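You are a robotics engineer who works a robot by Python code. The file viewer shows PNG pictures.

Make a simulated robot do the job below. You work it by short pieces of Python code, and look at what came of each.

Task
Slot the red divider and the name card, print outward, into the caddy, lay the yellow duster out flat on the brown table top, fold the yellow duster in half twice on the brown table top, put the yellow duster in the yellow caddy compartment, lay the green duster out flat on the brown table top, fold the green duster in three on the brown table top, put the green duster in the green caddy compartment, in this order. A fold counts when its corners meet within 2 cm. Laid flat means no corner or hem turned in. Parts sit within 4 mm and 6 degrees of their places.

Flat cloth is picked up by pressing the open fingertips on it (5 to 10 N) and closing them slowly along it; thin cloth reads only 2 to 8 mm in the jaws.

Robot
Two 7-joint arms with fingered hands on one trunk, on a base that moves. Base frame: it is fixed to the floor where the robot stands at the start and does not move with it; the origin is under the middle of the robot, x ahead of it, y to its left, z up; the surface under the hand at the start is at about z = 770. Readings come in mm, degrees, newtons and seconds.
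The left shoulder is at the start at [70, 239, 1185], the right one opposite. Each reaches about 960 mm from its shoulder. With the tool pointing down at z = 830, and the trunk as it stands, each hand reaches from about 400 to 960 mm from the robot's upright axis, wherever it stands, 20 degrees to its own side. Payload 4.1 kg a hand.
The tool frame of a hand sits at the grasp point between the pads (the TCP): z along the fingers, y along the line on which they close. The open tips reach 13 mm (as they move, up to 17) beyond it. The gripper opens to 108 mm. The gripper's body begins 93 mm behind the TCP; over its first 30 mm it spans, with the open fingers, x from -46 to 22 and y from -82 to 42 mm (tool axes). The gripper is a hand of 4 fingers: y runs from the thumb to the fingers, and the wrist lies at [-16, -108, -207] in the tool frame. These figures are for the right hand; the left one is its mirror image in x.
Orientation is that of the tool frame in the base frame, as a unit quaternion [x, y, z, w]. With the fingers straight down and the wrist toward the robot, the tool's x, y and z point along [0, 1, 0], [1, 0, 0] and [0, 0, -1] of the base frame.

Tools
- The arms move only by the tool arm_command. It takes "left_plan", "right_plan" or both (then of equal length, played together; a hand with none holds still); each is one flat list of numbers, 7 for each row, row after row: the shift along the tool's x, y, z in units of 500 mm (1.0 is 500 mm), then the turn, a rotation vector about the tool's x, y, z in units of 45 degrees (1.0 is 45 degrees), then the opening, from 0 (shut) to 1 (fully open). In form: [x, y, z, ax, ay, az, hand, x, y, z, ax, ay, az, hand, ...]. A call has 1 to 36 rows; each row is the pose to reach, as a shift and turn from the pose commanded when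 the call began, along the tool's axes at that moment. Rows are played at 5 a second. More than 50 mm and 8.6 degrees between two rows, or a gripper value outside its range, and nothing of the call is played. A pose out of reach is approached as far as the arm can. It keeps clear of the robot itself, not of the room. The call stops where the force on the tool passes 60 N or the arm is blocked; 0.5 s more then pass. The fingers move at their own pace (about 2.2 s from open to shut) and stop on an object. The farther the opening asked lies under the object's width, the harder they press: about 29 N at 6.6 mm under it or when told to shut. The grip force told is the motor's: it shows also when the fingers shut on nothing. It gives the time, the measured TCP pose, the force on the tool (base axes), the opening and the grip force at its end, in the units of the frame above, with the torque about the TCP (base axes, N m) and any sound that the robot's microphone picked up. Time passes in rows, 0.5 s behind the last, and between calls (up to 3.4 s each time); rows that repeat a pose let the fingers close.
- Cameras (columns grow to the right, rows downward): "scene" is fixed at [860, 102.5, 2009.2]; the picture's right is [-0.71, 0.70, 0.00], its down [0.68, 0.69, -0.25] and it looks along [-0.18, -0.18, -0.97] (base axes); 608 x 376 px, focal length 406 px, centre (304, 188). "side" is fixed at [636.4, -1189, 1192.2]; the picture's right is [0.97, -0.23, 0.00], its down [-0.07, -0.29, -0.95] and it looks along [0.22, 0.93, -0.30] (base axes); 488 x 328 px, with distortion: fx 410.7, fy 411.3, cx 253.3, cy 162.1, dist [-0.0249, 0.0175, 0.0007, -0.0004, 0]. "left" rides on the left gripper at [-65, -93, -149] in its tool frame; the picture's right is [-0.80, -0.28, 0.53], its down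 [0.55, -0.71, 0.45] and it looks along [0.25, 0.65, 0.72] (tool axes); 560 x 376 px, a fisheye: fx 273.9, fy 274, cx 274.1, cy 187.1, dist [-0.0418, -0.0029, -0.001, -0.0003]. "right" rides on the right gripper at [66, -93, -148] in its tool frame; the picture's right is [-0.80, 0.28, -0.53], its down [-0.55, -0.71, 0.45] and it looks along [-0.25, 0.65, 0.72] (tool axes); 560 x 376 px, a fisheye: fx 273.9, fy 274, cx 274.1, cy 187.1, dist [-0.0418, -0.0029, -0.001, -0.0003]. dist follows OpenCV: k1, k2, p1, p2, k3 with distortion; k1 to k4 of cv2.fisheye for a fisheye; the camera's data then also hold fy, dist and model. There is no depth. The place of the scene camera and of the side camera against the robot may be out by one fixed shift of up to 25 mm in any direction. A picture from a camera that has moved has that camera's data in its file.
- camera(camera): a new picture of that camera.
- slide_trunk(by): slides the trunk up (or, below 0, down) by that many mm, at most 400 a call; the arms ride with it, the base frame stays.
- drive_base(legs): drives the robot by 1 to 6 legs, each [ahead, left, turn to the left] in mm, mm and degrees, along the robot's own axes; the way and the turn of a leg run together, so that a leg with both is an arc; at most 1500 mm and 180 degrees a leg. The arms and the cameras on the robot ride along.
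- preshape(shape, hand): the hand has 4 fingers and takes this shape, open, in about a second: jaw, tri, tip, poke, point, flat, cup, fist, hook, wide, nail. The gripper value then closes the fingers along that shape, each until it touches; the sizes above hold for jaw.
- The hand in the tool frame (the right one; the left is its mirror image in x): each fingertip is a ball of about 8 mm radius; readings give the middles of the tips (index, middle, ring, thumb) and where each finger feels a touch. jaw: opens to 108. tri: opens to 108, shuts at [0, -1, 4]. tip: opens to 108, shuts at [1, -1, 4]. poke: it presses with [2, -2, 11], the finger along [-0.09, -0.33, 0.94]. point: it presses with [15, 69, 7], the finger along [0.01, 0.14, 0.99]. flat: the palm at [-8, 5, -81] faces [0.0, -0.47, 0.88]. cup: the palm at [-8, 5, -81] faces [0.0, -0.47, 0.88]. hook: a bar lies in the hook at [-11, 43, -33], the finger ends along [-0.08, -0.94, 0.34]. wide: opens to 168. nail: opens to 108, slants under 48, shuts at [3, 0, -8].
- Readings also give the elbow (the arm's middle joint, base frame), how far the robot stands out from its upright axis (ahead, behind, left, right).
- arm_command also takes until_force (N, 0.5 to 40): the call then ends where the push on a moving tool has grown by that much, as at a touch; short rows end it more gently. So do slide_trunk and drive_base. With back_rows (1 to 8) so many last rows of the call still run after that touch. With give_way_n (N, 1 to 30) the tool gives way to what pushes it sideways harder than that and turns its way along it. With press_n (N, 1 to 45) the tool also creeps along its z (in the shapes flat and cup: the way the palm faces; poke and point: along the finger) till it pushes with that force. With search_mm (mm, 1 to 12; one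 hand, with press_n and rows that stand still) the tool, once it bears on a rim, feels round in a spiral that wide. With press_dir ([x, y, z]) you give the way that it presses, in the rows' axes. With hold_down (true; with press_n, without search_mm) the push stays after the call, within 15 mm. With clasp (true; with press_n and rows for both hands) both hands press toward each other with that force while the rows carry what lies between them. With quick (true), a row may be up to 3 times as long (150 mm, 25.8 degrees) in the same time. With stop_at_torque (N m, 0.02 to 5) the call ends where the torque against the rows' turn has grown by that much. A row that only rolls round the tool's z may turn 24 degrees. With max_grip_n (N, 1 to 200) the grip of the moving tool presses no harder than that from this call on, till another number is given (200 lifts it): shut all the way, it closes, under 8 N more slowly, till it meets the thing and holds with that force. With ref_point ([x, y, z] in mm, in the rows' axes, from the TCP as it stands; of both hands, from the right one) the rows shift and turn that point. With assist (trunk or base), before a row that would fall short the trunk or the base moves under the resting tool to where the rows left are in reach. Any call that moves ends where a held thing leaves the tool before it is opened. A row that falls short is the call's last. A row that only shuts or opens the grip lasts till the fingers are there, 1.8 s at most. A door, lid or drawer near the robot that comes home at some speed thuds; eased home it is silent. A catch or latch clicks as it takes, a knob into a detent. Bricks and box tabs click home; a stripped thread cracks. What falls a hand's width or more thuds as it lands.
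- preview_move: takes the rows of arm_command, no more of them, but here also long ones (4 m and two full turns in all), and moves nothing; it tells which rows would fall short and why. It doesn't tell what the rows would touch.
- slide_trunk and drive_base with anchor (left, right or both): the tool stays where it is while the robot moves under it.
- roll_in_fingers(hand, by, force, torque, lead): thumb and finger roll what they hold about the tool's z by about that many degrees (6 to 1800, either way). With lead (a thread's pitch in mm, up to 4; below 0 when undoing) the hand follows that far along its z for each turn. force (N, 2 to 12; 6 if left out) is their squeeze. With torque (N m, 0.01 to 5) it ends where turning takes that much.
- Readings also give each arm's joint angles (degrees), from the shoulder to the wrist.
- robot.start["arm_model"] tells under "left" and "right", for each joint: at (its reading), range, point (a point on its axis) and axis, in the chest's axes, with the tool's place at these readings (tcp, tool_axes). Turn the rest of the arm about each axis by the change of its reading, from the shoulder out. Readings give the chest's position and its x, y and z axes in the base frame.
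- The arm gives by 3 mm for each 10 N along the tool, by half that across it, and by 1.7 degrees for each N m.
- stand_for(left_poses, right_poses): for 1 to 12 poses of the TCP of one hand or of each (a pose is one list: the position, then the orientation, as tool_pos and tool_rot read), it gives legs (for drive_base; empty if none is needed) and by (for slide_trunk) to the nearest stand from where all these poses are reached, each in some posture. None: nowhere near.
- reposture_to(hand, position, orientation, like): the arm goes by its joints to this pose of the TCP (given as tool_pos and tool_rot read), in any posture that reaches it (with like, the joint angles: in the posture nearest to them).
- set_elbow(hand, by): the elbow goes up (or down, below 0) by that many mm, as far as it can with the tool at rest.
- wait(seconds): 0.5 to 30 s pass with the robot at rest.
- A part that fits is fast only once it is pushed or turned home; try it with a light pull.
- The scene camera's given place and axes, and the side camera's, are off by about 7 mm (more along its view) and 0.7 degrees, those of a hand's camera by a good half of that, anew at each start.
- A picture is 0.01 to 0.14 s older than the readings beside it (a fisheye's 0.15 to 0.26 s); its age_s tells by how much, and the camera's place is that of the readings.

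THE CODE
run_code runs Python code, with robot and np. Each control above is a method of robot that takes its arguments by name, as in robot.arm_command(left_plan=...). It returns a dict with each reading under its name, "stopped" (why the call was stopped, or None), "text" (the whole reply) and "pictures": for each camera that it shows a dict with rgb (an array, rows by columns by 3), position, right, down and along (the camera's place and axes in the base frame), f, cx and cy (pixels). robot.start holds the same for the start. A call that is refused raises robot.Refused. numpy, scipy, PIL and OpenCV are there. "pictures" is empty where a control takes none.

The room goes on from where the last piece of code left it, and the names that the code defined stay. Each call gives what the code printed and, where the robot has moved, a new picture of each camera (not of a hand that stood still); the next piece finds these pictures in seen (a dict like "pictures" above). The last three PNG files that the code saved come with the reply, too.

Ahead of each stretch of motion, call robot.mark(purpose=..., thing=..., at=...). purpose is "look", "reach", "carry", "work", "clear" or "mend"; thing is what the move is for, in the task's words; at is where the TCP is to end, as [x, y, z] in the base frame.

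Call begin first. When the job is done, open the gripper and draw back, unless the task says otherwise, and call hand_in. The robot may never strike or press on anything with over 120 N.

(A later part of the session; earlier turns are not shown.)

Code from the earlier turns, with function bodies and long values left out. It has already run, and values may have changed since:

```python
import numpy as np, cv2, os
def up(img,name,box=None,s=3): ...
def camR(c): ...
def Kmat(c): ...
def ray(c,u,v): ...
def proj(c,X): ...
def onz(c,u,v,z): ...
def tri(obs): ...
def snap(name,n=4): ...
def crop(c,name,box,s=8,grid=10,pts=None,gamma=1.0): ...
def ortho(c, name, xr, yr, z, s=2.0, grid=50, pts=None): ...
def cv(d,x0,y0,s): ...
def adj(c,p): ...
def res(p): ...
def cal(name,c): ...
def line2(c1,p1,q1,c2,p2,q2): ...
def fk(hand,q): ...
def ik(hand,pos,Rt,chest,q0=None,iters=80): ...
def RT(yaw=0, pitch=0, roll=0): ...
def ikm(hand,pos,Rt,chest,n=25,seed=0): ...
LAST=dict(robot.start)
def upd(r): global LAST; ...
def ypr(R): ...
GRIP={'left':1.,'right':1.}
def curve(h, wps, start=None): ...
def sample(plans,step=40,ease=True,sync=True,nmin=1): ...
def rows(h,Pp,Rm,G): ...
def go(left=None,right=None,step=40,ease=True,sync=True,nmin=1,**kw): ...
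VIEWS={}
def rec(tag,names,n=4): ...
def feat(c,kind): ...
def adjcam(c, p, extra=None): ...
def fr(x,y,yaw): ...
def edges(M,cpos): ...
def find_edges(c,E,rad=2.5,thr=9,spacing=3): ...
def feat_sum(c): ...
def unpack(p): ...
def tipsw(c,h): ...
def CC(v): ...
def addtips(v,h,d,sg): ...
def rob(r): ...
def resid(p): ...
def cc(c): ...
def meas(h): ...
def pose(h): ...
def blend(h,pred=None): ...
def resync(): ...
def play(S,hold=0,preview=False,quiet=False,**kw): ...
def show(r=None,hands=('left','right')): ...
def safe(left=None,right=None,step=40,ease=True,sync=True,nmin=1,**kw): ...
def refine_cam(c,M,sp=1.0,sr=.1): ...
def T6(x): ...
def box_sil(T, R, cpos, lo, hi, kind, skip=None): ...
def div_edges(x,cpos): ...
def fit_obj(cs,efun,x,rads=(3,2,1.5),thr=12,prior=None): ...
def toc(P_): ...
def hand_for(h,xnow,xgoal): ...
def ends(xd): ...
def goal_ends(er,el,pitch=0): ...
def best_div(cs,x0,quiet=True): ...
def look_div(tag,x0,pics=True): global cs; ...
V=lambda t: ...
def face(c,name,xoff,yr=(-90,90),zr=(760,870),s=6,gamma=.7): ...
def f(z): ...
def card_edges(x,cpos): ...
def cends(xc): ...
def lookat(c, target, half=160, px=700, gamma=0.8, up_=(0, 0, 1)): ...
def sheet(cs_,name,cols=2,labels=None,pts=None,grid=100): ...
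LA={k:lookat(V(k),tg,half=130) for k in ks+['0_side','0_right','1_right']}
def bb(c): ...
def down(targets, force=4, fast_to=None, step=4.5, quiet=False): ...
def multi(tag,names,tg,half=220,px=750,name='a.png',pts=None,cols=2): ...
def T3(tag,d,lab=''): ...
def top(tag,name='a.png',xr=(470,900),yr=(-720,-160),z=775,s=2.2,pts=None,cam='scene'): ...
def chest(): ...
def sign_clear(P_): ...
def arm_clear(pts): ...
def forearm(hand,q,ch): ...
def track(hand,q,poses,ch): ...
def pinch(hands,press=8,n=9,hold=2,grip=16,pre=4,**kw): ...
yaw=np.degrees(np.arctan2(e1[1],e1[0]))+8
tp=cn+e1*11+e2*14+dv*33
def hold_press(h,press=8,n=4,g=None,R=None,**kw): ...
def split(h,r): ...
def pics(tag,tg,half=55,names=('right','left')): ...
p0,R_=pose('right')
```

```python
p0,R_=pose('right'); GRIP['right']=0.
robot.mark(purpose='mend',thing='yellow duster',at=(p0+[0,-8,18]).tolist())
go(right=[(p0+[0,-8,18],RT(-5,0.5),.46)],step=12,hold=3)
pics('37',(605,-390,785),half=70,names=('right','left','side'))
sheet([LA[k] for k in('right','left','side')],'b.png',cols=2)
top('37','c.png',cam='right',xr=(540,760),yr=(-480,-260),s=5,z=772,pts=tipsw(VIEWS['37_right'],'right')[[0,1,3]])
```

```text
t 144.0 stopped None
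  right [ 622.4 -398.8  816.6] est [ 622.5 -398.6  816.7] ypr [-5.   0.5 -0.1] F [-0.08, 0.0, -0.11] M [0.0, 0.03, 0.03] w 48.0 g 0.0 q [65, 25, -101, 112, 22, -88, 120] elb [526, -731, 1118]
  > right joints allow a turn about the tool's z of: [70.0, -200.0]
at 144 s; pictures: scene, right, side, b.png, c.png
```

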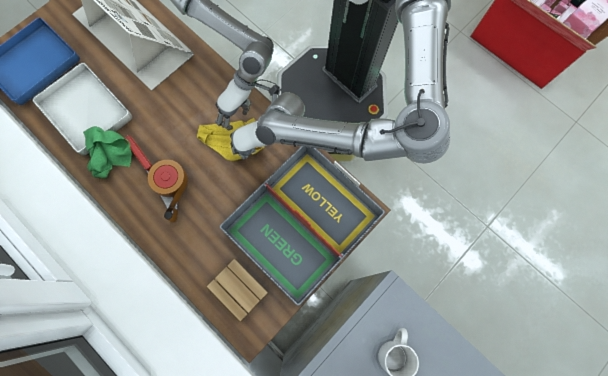

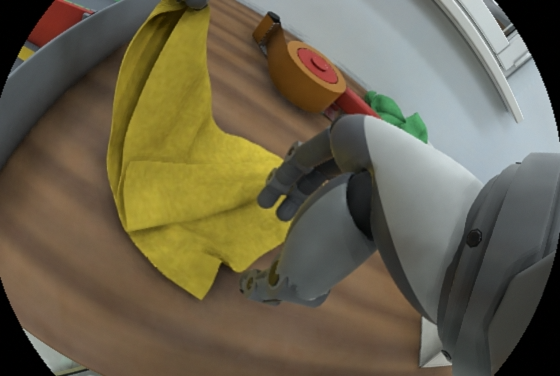

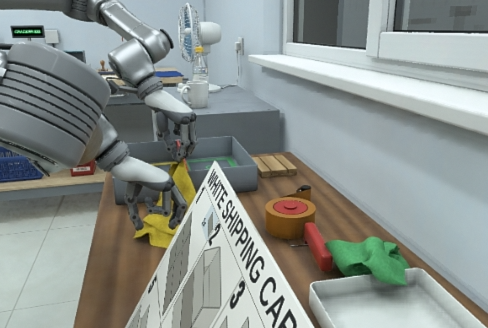

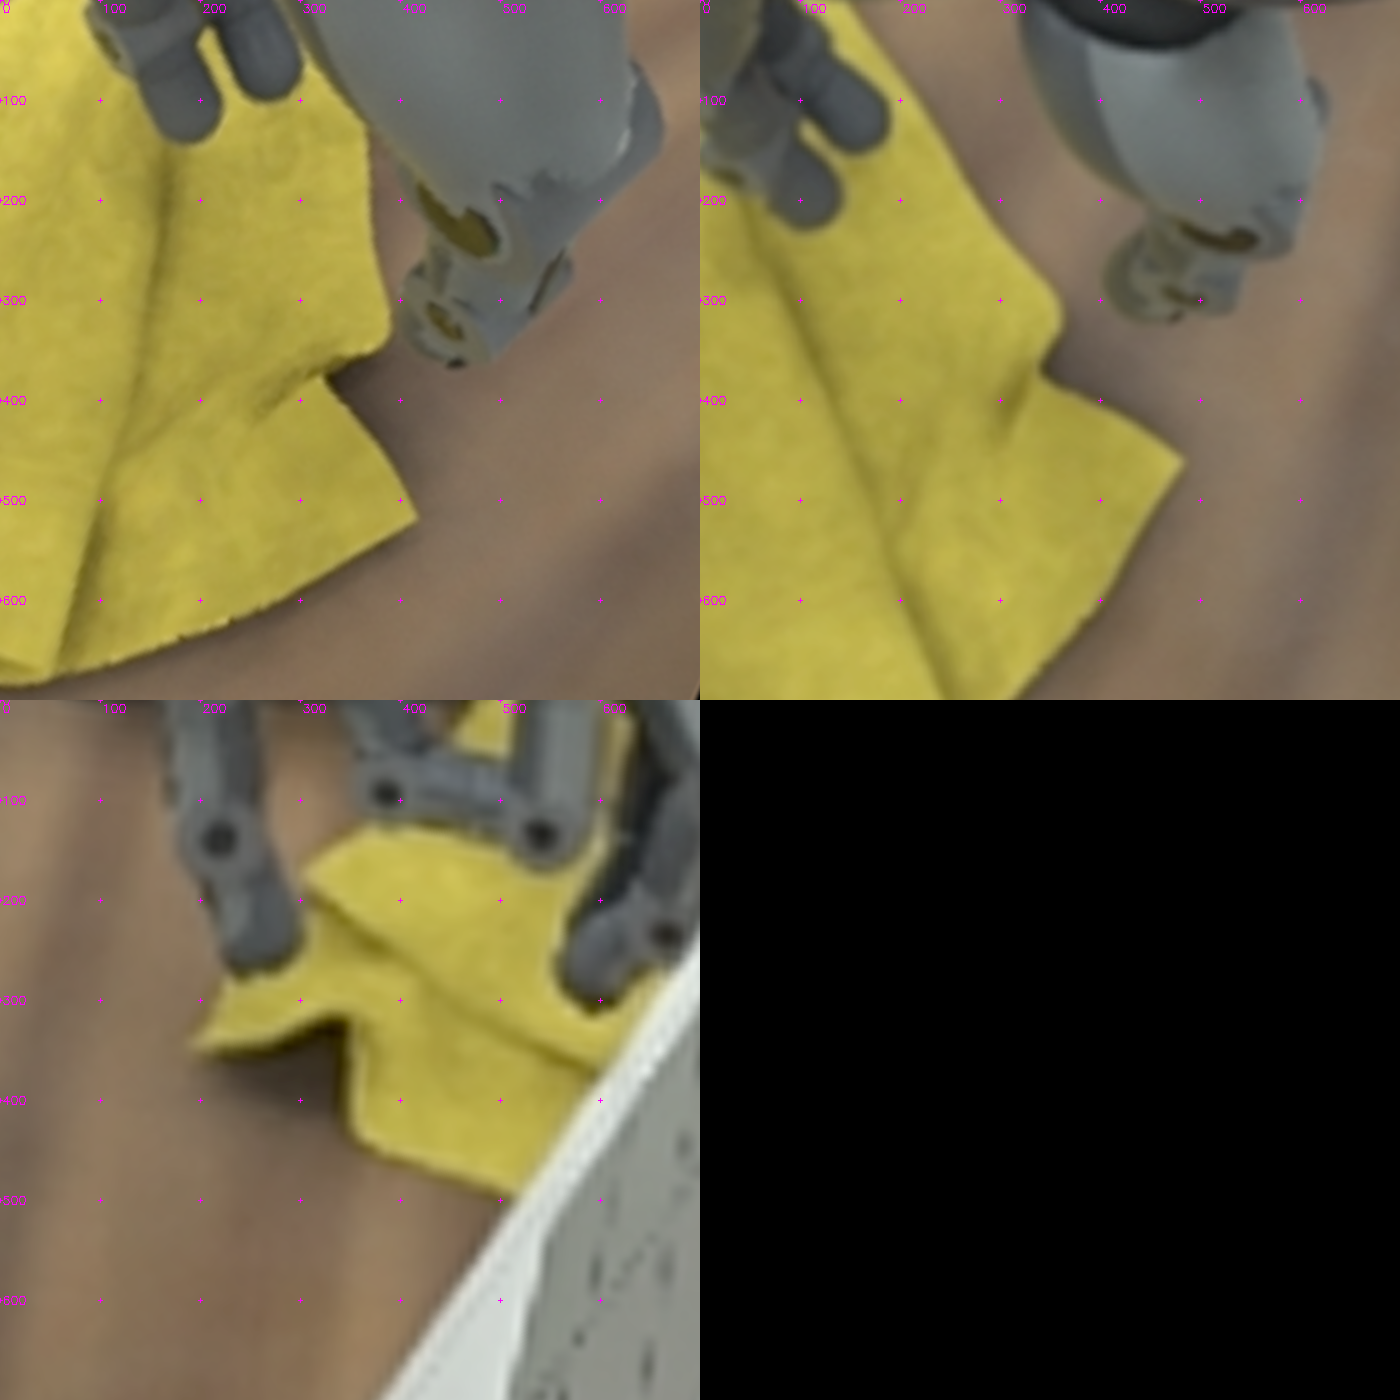

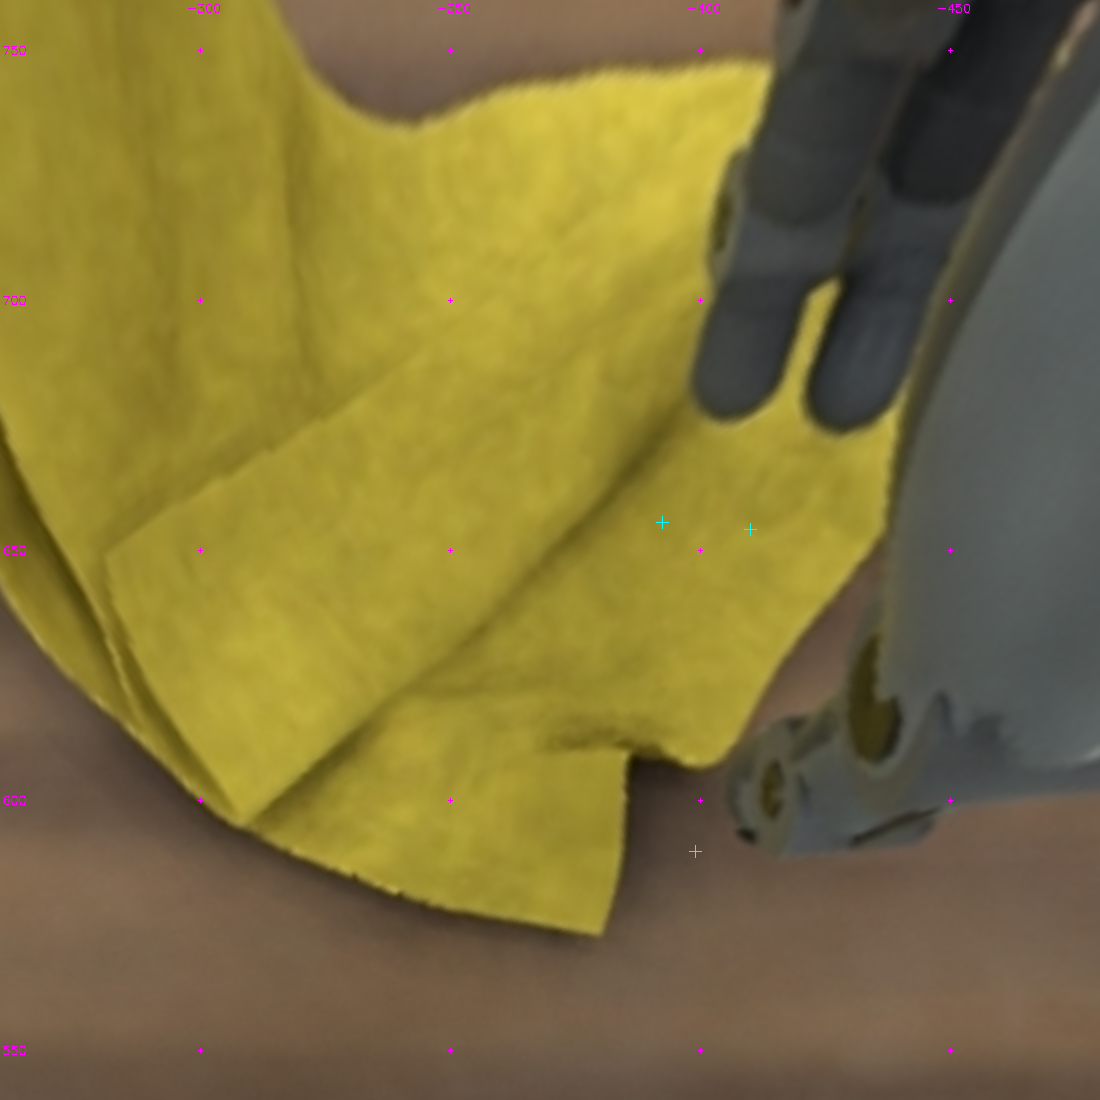

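```python
def T3(d,lab=''): 
    X,res=tri([(LA[k],*uv) for k,uv in d.items()]); print(lab,X.round(1),np.round(res).astype(int).tolist()); return X
T3(dict(right=(417,518),left=(485,463),side=(190,345)),'corner')
T3(dict(right=(325,375),left=(343,372),side=(348,315)),'ridge')
T3(dict(right=(388,345),left=(360,320),side=(355,435)),'base')
T3(dict(right=(45,672),side=(303,175)),'loop end')
print(tipsw(VIEWS['37_right'],'right').round(1))
```

```text
corner [ 571.9 -378.7  779.4] [[1, -3], [0, 3], [0, 0]]
ridge [ 603.7 -382.6  788.8] [[0, -7], [0, 6], [-3, 1]]
base [ 606.6 -401.8  771.9] [[-1, -4], [3, 3], [0, 1]]
loop end [ 591.4 -309.4  785.4] [[1, 1], [1, 0]]
[[ 655.5 -392.5  813.3]
 [ 654.  -410.2  812.8]
 [ 612.5 -425.2  876.3]
 [ 589.6 -399.1  814.2]]
at 144 s; pictures: none, as the robot has not moved
```

```python
robot.mark(purpose='mend',thing='yellow duster',at=[606,-372,783])
Rr_=RT(0,0.8)
go(right=[((607,-376,812),Rr_,.38),((607,-372,798),Rr_,.38)],step=14,quiet=True)
down({'right':((607,-372,777),Rr_,.38)},force=2.5,quiet=True)
hold_press('right',6,3)
rec('38',['right','side'],1)
hold_press('right',6,7,g=.17)
rec('39',['right','side'],1)
sheet([lookat(V(k),(605,-375,785),half=55,px=600) for k in('38_right','38_side','39_right','39_side')],'a.png')
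```

```text
right stop None z 783.1 pitch 0.3 F tool [-0.7 -0.3 -5.4] M [170. -40. -50.] centre of push y -30.5 finger share -0.03 w 42.8 g 0.0 tips [[8.8, 27.8, 3.7], [-9.1, 29.5, 4.4], [-2.1, -28.8, 3.1]] None
right stop None z 782.7 pitch 0.7 F tool [-0.2  0.8 -5.8] M [ 50. -30.  -0.] centre of push y -10.3 finger share -0.07 w 11.9 g 0.8 tips [[8.8, 13.3, 4.3], [-9.1, 15.0, 3.8], [0.9, -8.6, 1.8]] None
at 152 s; pictures: scene, right, side, a.png
```

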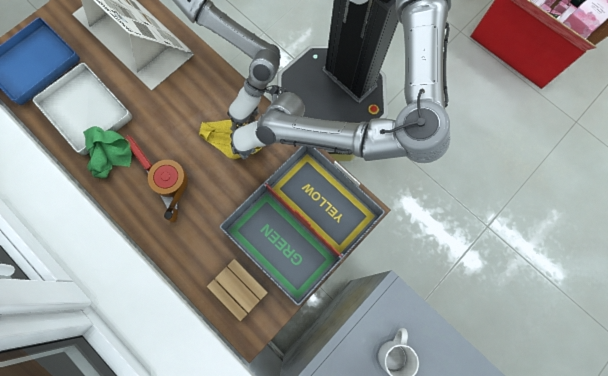

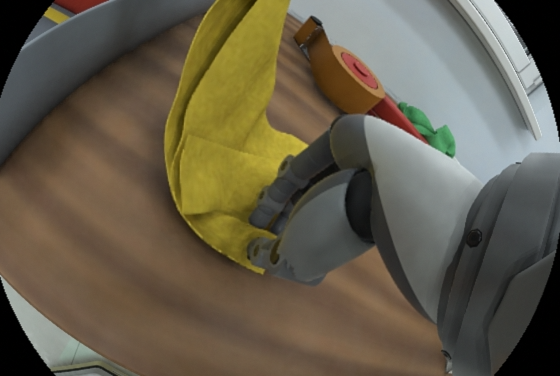

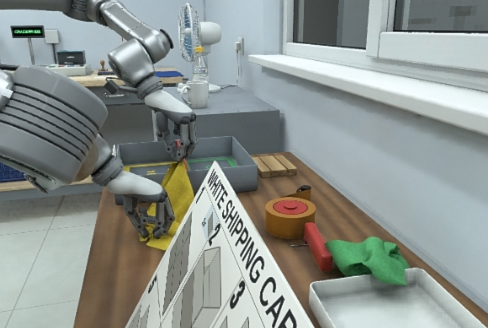

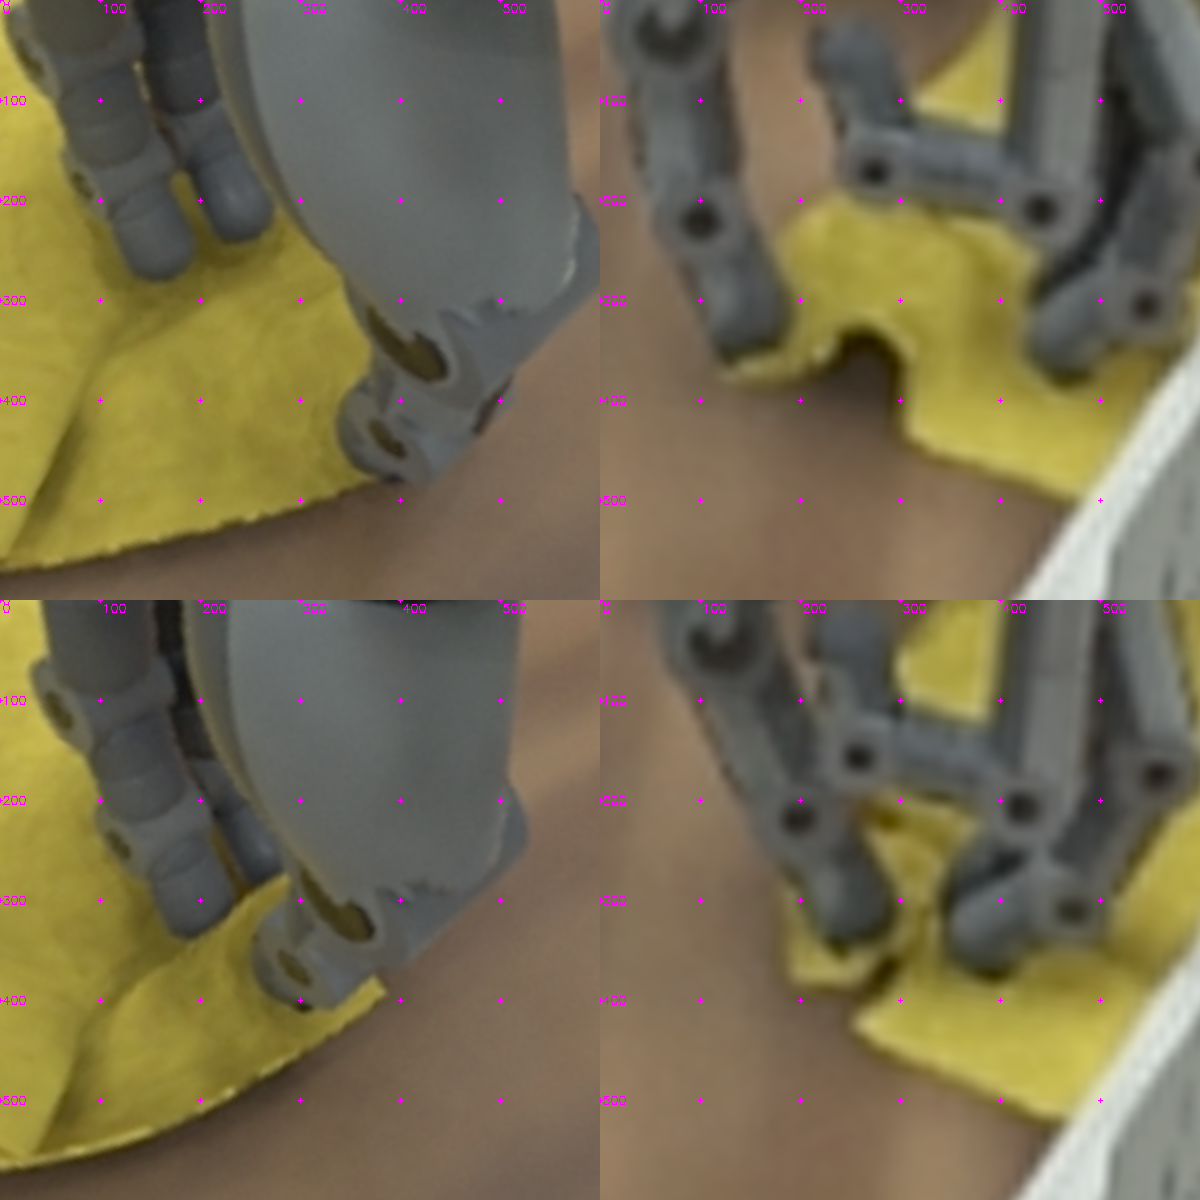

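```python
r=pinch(['right'],press=3,pre=0,n=3,hold=4,grip=14)
rec('40',['right','side'],1)
p0,R_=pose('right')
go(right=[(p0+[0,0,12],R_),(p0+[0,-8,36],R_)],step=10); print(LAST['right_fingertips'])
rec('41',['right','side'],1)
sheet([lookat(V(k),(605,-375,795),half=55,px=600) for k in('40_right','40_side','41_right','41_side')],'b.png')
```

```text
t 154.3 stopped None
  right [ 605.6 -371.1  782.6] est [ 605.6 -371.1  782.6] ypr [0.2 0.7 0.2] F [-0.32, -0.09, 3.43] M [0.02, -0.01, 0.04] w 8.1 g 13.5 q [63, 21, -103, 107, 18, -84, 118] elb [522, -711, 1091]
  > right joints allow a turn about the tool's z of: [70.0, -180.0]
   tips [[9.1, 11.1, 3.8], [-10.4, 10.0, 1.7], [-26.5, -4.3, -70.5], [1.6, -4.4, 2.0]]
t 155.8 stopped None
  right [ 605.5 -379.2  819.5] est [ 605.6 -379.1  818.9] ypr [0.2 0.7 0.1] F [0.0, -0.8, -0.3] M [-0.01, 0.02, 0.02] w 8.0 g 14.0 q [65, 24, -101, 113, 21, -87, 117] elb [528, -723, 1115]
  > right joints allow a turn about the tool's z of: [50.0, -190.0]
[[9.1, 11.1, 3.8], [-10.1, 8.5, 2.0], [-26.5, -4.3, -70.5], [1.6, -4.4, 2.0]]
at 156 s; pictures: scene, right, side, b.png
```

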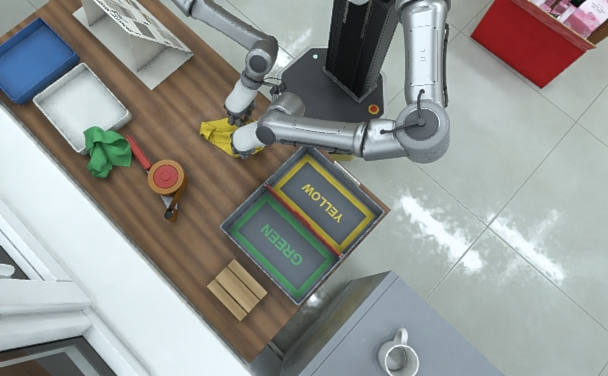

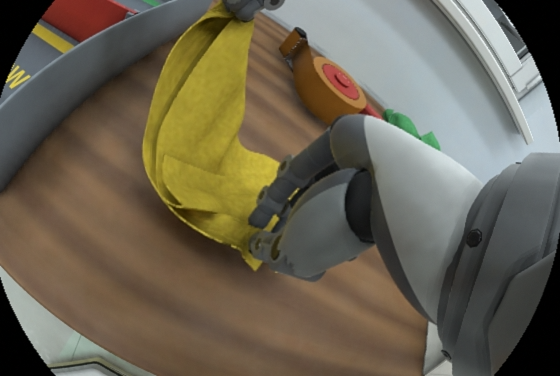

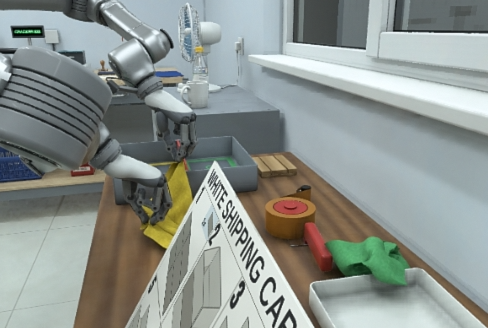

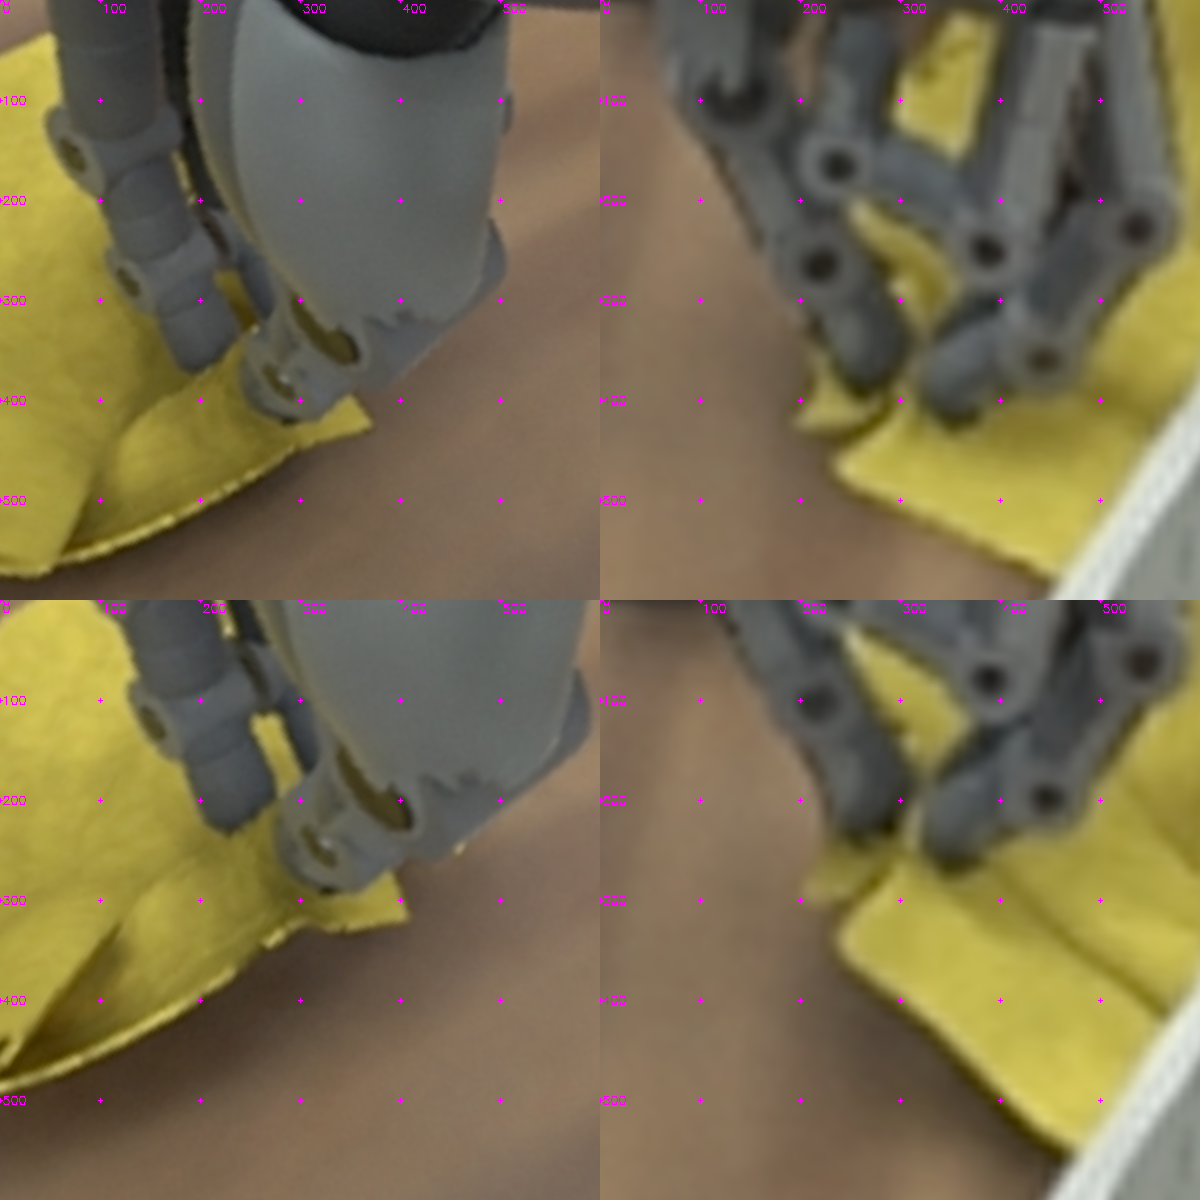

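```python
robot.mark(purpose='work',thing='yellow duster',at=[770,-528,1080])
wl=[((680,-272,930),RT(-26)),((720,-290,1005),RT(-22)),((770,-305,1080),RT(-18))]
wr=[((632,-430,880),RT(3)),((705,-495,995),RT(8)),((770,-528,1080),RT(12))]
safe(left=wl,right=wr,step=22,hold=3)
rec('42',['left','right','side','scene'],1)
multi('42',['side','right','scene','left'],(770,-415,950),half=220)
```

```text
preview: 17 rows; every row is in reach
t 160.3 stopped None
  left [ 770.8 -307.3 1079.6] est [ 770.2 -305.7 1079.9] ypr [-18.2  -0.   -0.3] F [0.29, -1.37, 0.11] M [0.0, 0.01, 0.01] w 1.0 g 16.2 q [90, 57, -82, 94, -105, 55, -136] elb [496, 20, 1346]
  right [ 770.6 -529.2 1079. ] est [ 770.2 -528.4 1079.7] ypr [11.8 -0.  -0.2] F [-0.14, 1.02, 0.03] M [-0.01, 0.0, 0.04] w 7.6 g 13.8 q [88, 56, -88, 116, 56, -63, 79] elb [500, -865, 1335]
  > left joints allow a turn about the tool's z of: [20.0, -340.0]
  > right joints allow a turn about the tool's z of: [120.0, -210.0]
at 161 s; pictures: scene, right, left, side, a.png
```

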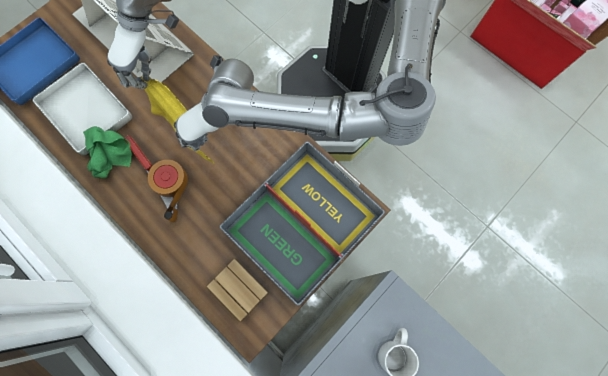

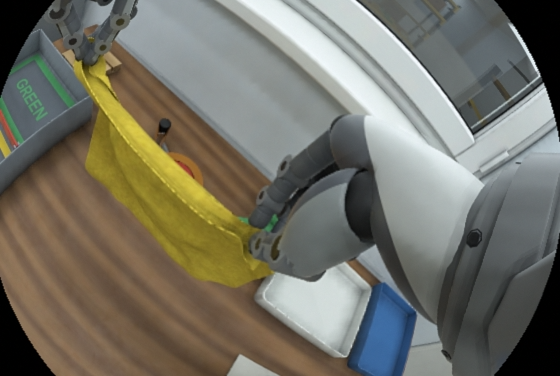

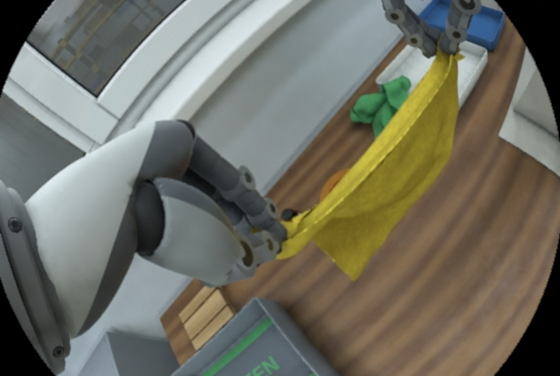

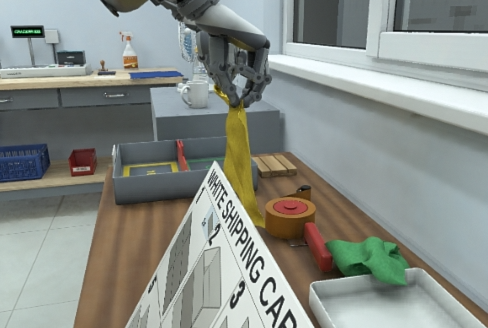

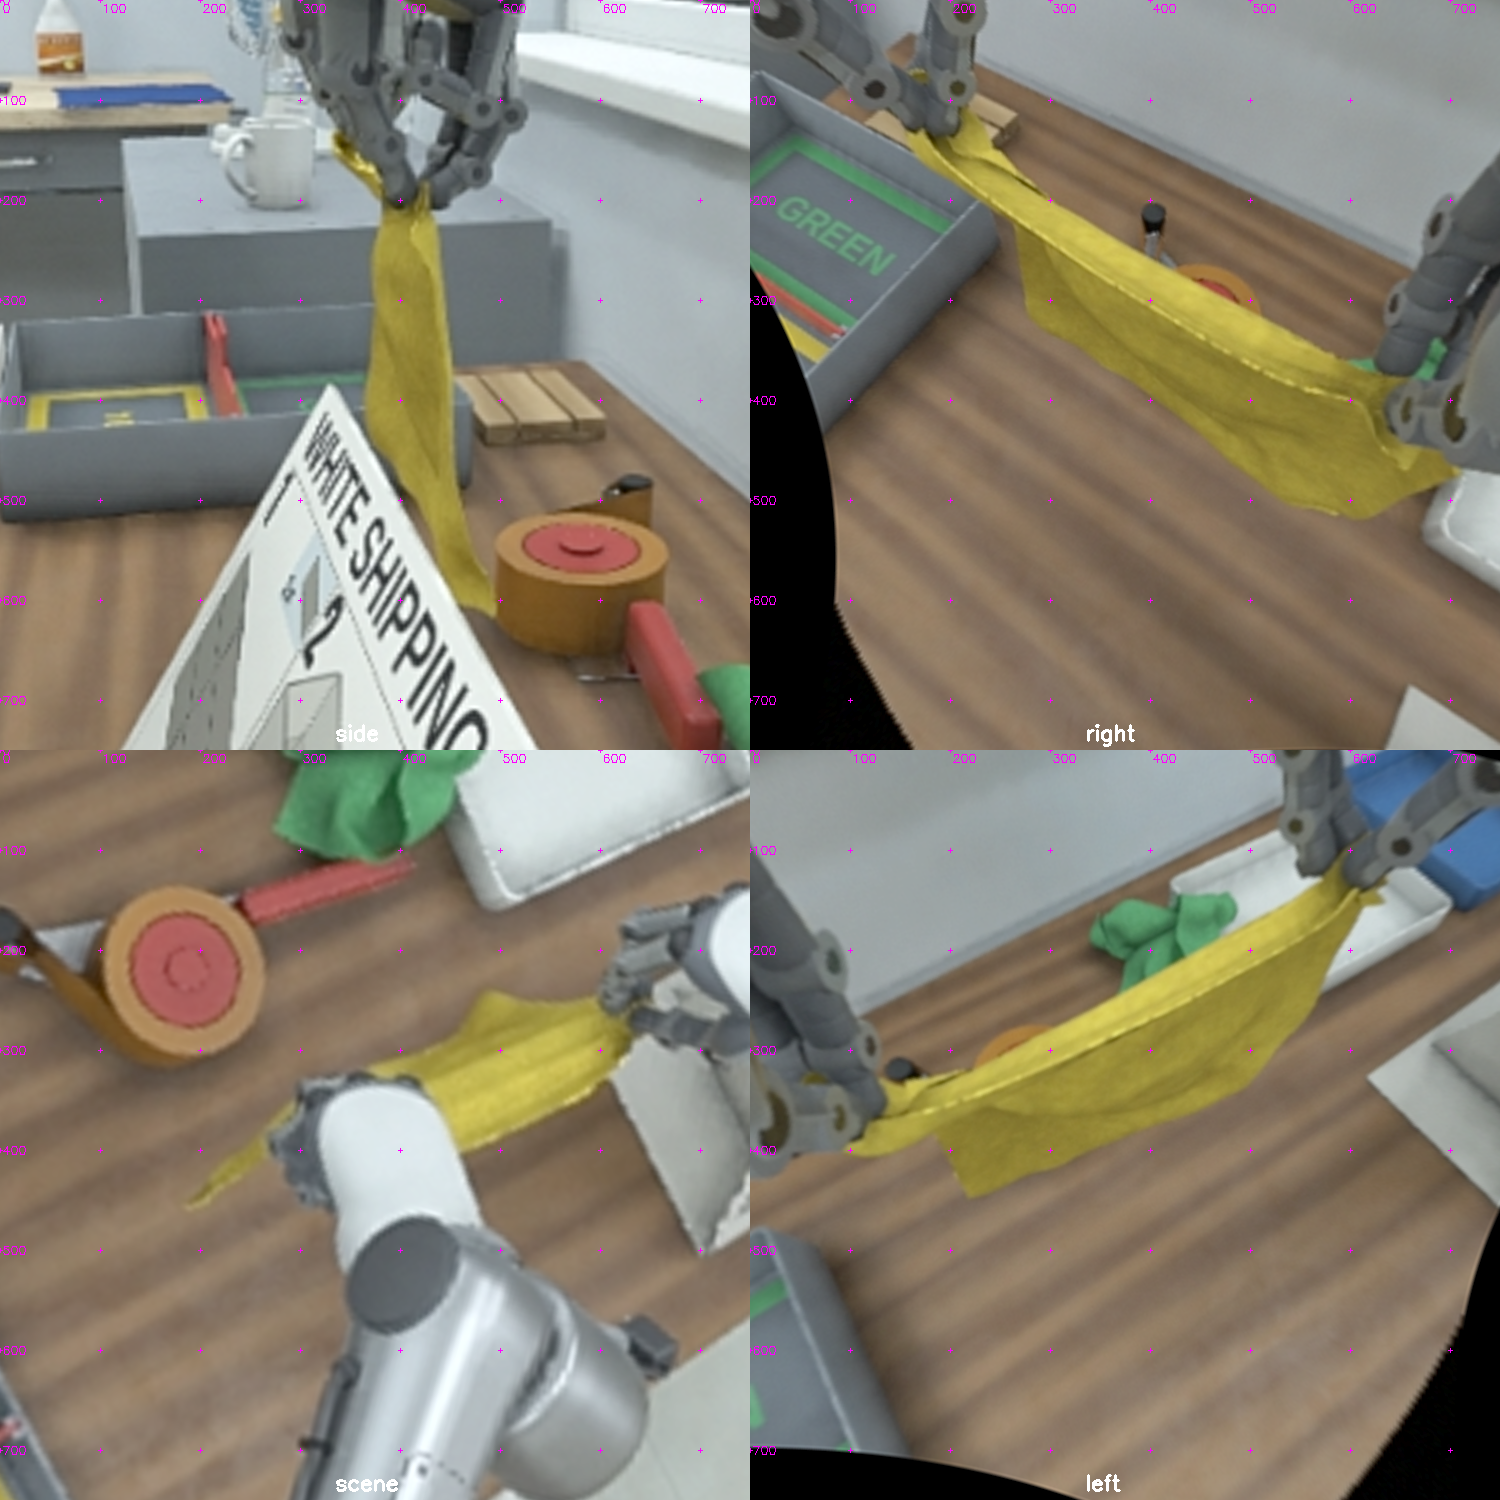

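```python
path=[(800,1055),(808,1030),(782,1000),(728,955),(660,890),(602,835),(566,803),(552,793)]
wl=[((x,-308,z),RT(-18,1)) for x,z in path]; wr=[((x,-527,z),RT(12,1)) for x,z in path]
robot.mark(purpose='work',thing='yellow duster',at=[552,-527,793])
safe(left=wl,right=wr,step=17,hold=1)
rec('43',['left','right','scene'],2)
top('43',s=2.4)
up(VIEWS['43_left']['rgb'],'b.png',s=2.5); up(VIEWS['43_right']['rgb'],'c.png',s=2.5)
```

```text
preview: 26 rows; every row is in reach
t 167.6 stopped None
  left [ 553.2 -311.   793.7] est [ 552.4 -308.9  793.2] ypr [-17.7   1.    0.2] F [-0.3, -0.3, 0.1] M [0.0, -0.03, 0.03] w 1.0 g 16.0 q [57, 50, -88, 123, -162, 66, -95] elb [465, 40, 1145]
  right [ 552.5 -526.5  793.5] est [ 552.1 -526.8  793.2] ypr [11.9  1.4 -0.1] F [0.5, 1.5, 0.1] M [0.0, -0.01, 0.01] w 7.6 g 14.3 q [50, 48, -102, 126, -1, -75, 103] elb [440, -890, 1097]
  > left joints allow a turn about the tool's z of: [120.0, -350.0]
  > right joints allow a turn about the tool's z of: [50.0, -360.0]
at 168 s; pictures: scene, right, left, side, a.png, b.png, c.png
```

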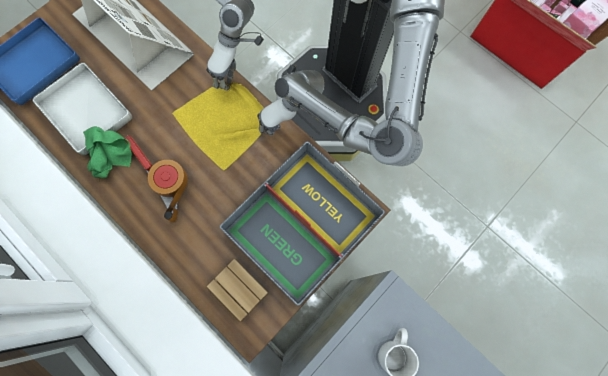

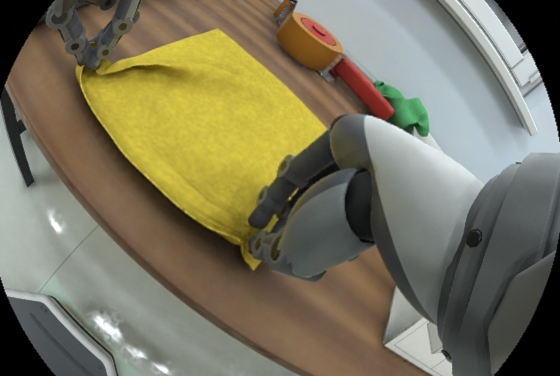

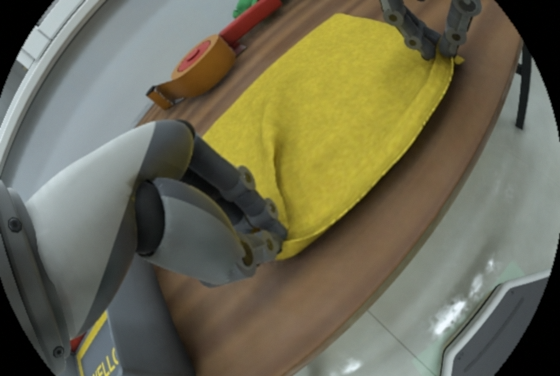

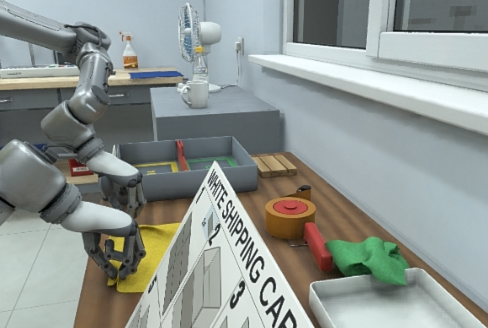

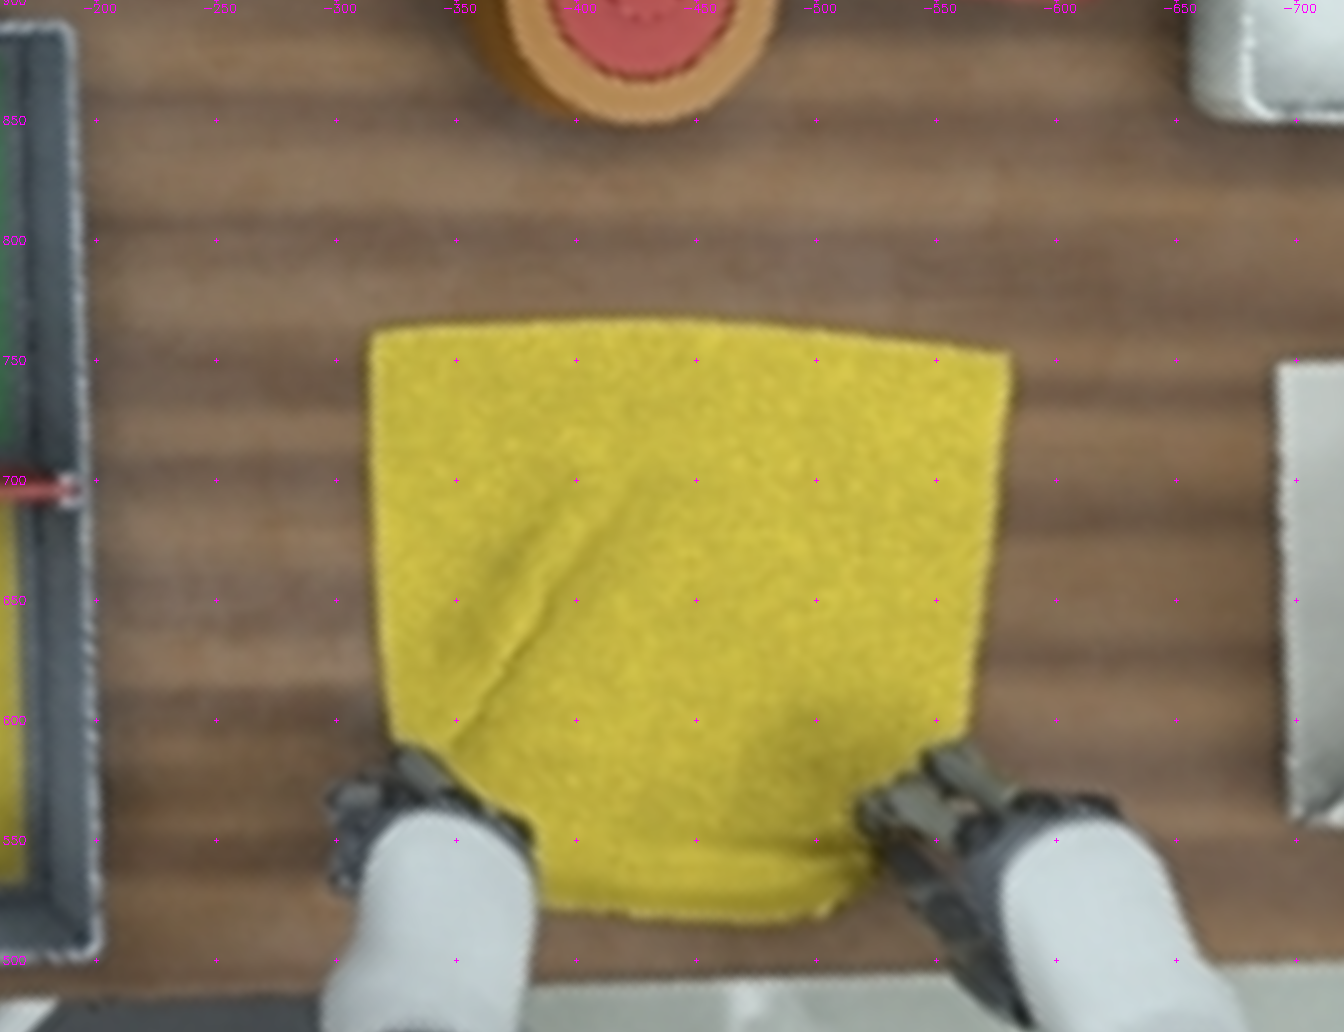

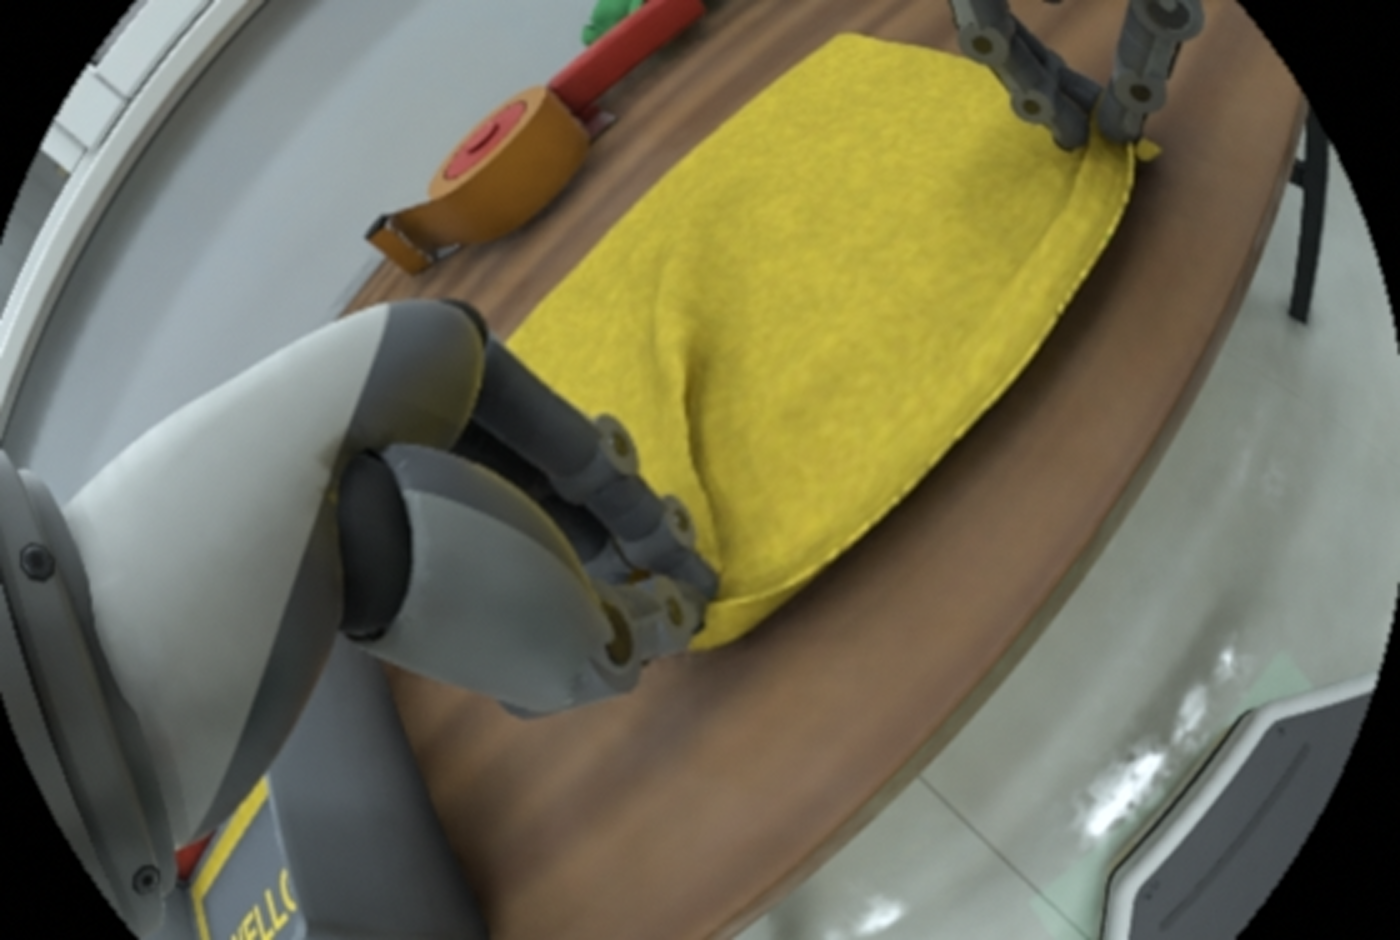

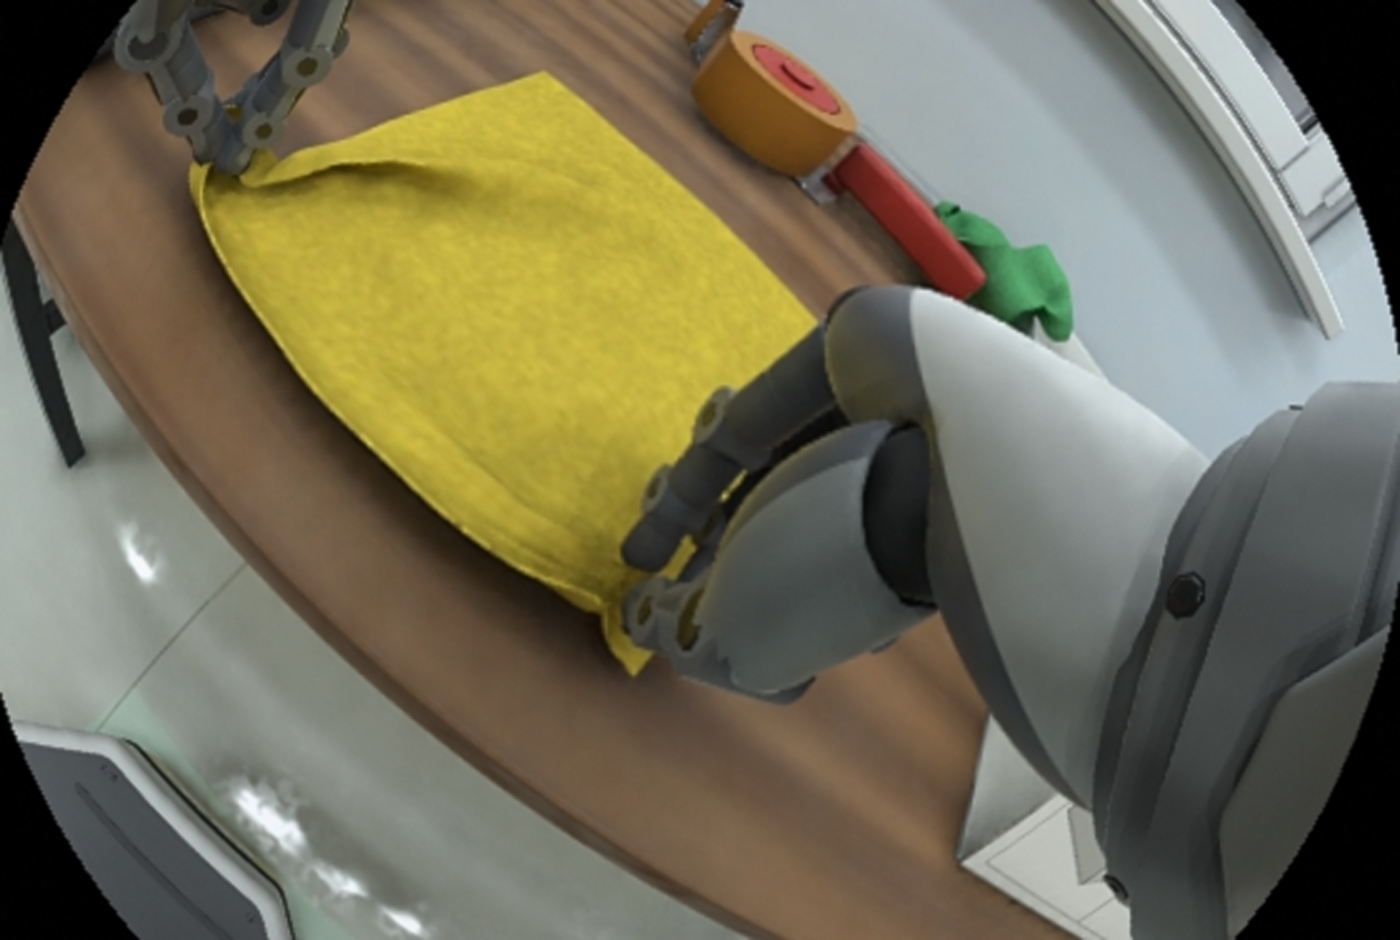

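```python
pl,Rl=pose('left'); pr,Rr_=pose('right')
robot.mark(purpose='clear',thing='yellow duster',at=(pr+[0,-30,80]).tolist())
go(left=[(pl+[0,0,4],Rl,.35)],right=[(pr+[0,0,4],Rr_,.35)],hold=4,quiet=True)
safe(left=[(pl+[0,4,30],Rl,.4),(pl+[10,30,90],RT(-10,1),.45)],right=[(pr+[0,-4,30],Rr_,.4),(pr+[20,-30,85],RT(10,1),.45)],step=25,hold=1)
rec('44',['left','right','scene'],3)
top('44',s=2.4,z=772)
top('44','b.png',cam='left',xr=(470,800),yr=(-620,-260),s=3.6,z=772); top('44','c.png',cam='right',xr=(470,800),yr=(-620,-260),s=3.6,z=772)
```

```text
preview: 5 rows; every row is in reach
t 170.7 stopped None
  left [ 561.5 -280.1  881.6] est [ 562.1 -279.3  882.7] ypr [-10.    1.1  -0.1] F [-0.5, -0.4, -0.8] M [0.03, -0.01, -0.01] w 47.8 g 0.0 q [63, 58, -82, 131, -151, 73, -92] elb [458, 70, 1206]
  right [ 572.2 -555.9  876.4] est [ 572.2 -556.6  877.6] ypr [10.1  1.1 -0.3] F [0.8, -0.4, -0.2] M [-0.02, 0.01, -0.01] w 47.8 g 0.0 q [57, 56, -99, 136, 9, -76, 101] elb [445, -918, 1165]
  > left joints allow a turn about the tool's z of: [120.0, -310.0]
  > right joints allow a turn about the tool's z of: [70.0, -360.0]
at 171 s; pictures: scene, right, left, side, a.png, b.png, c.png
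```

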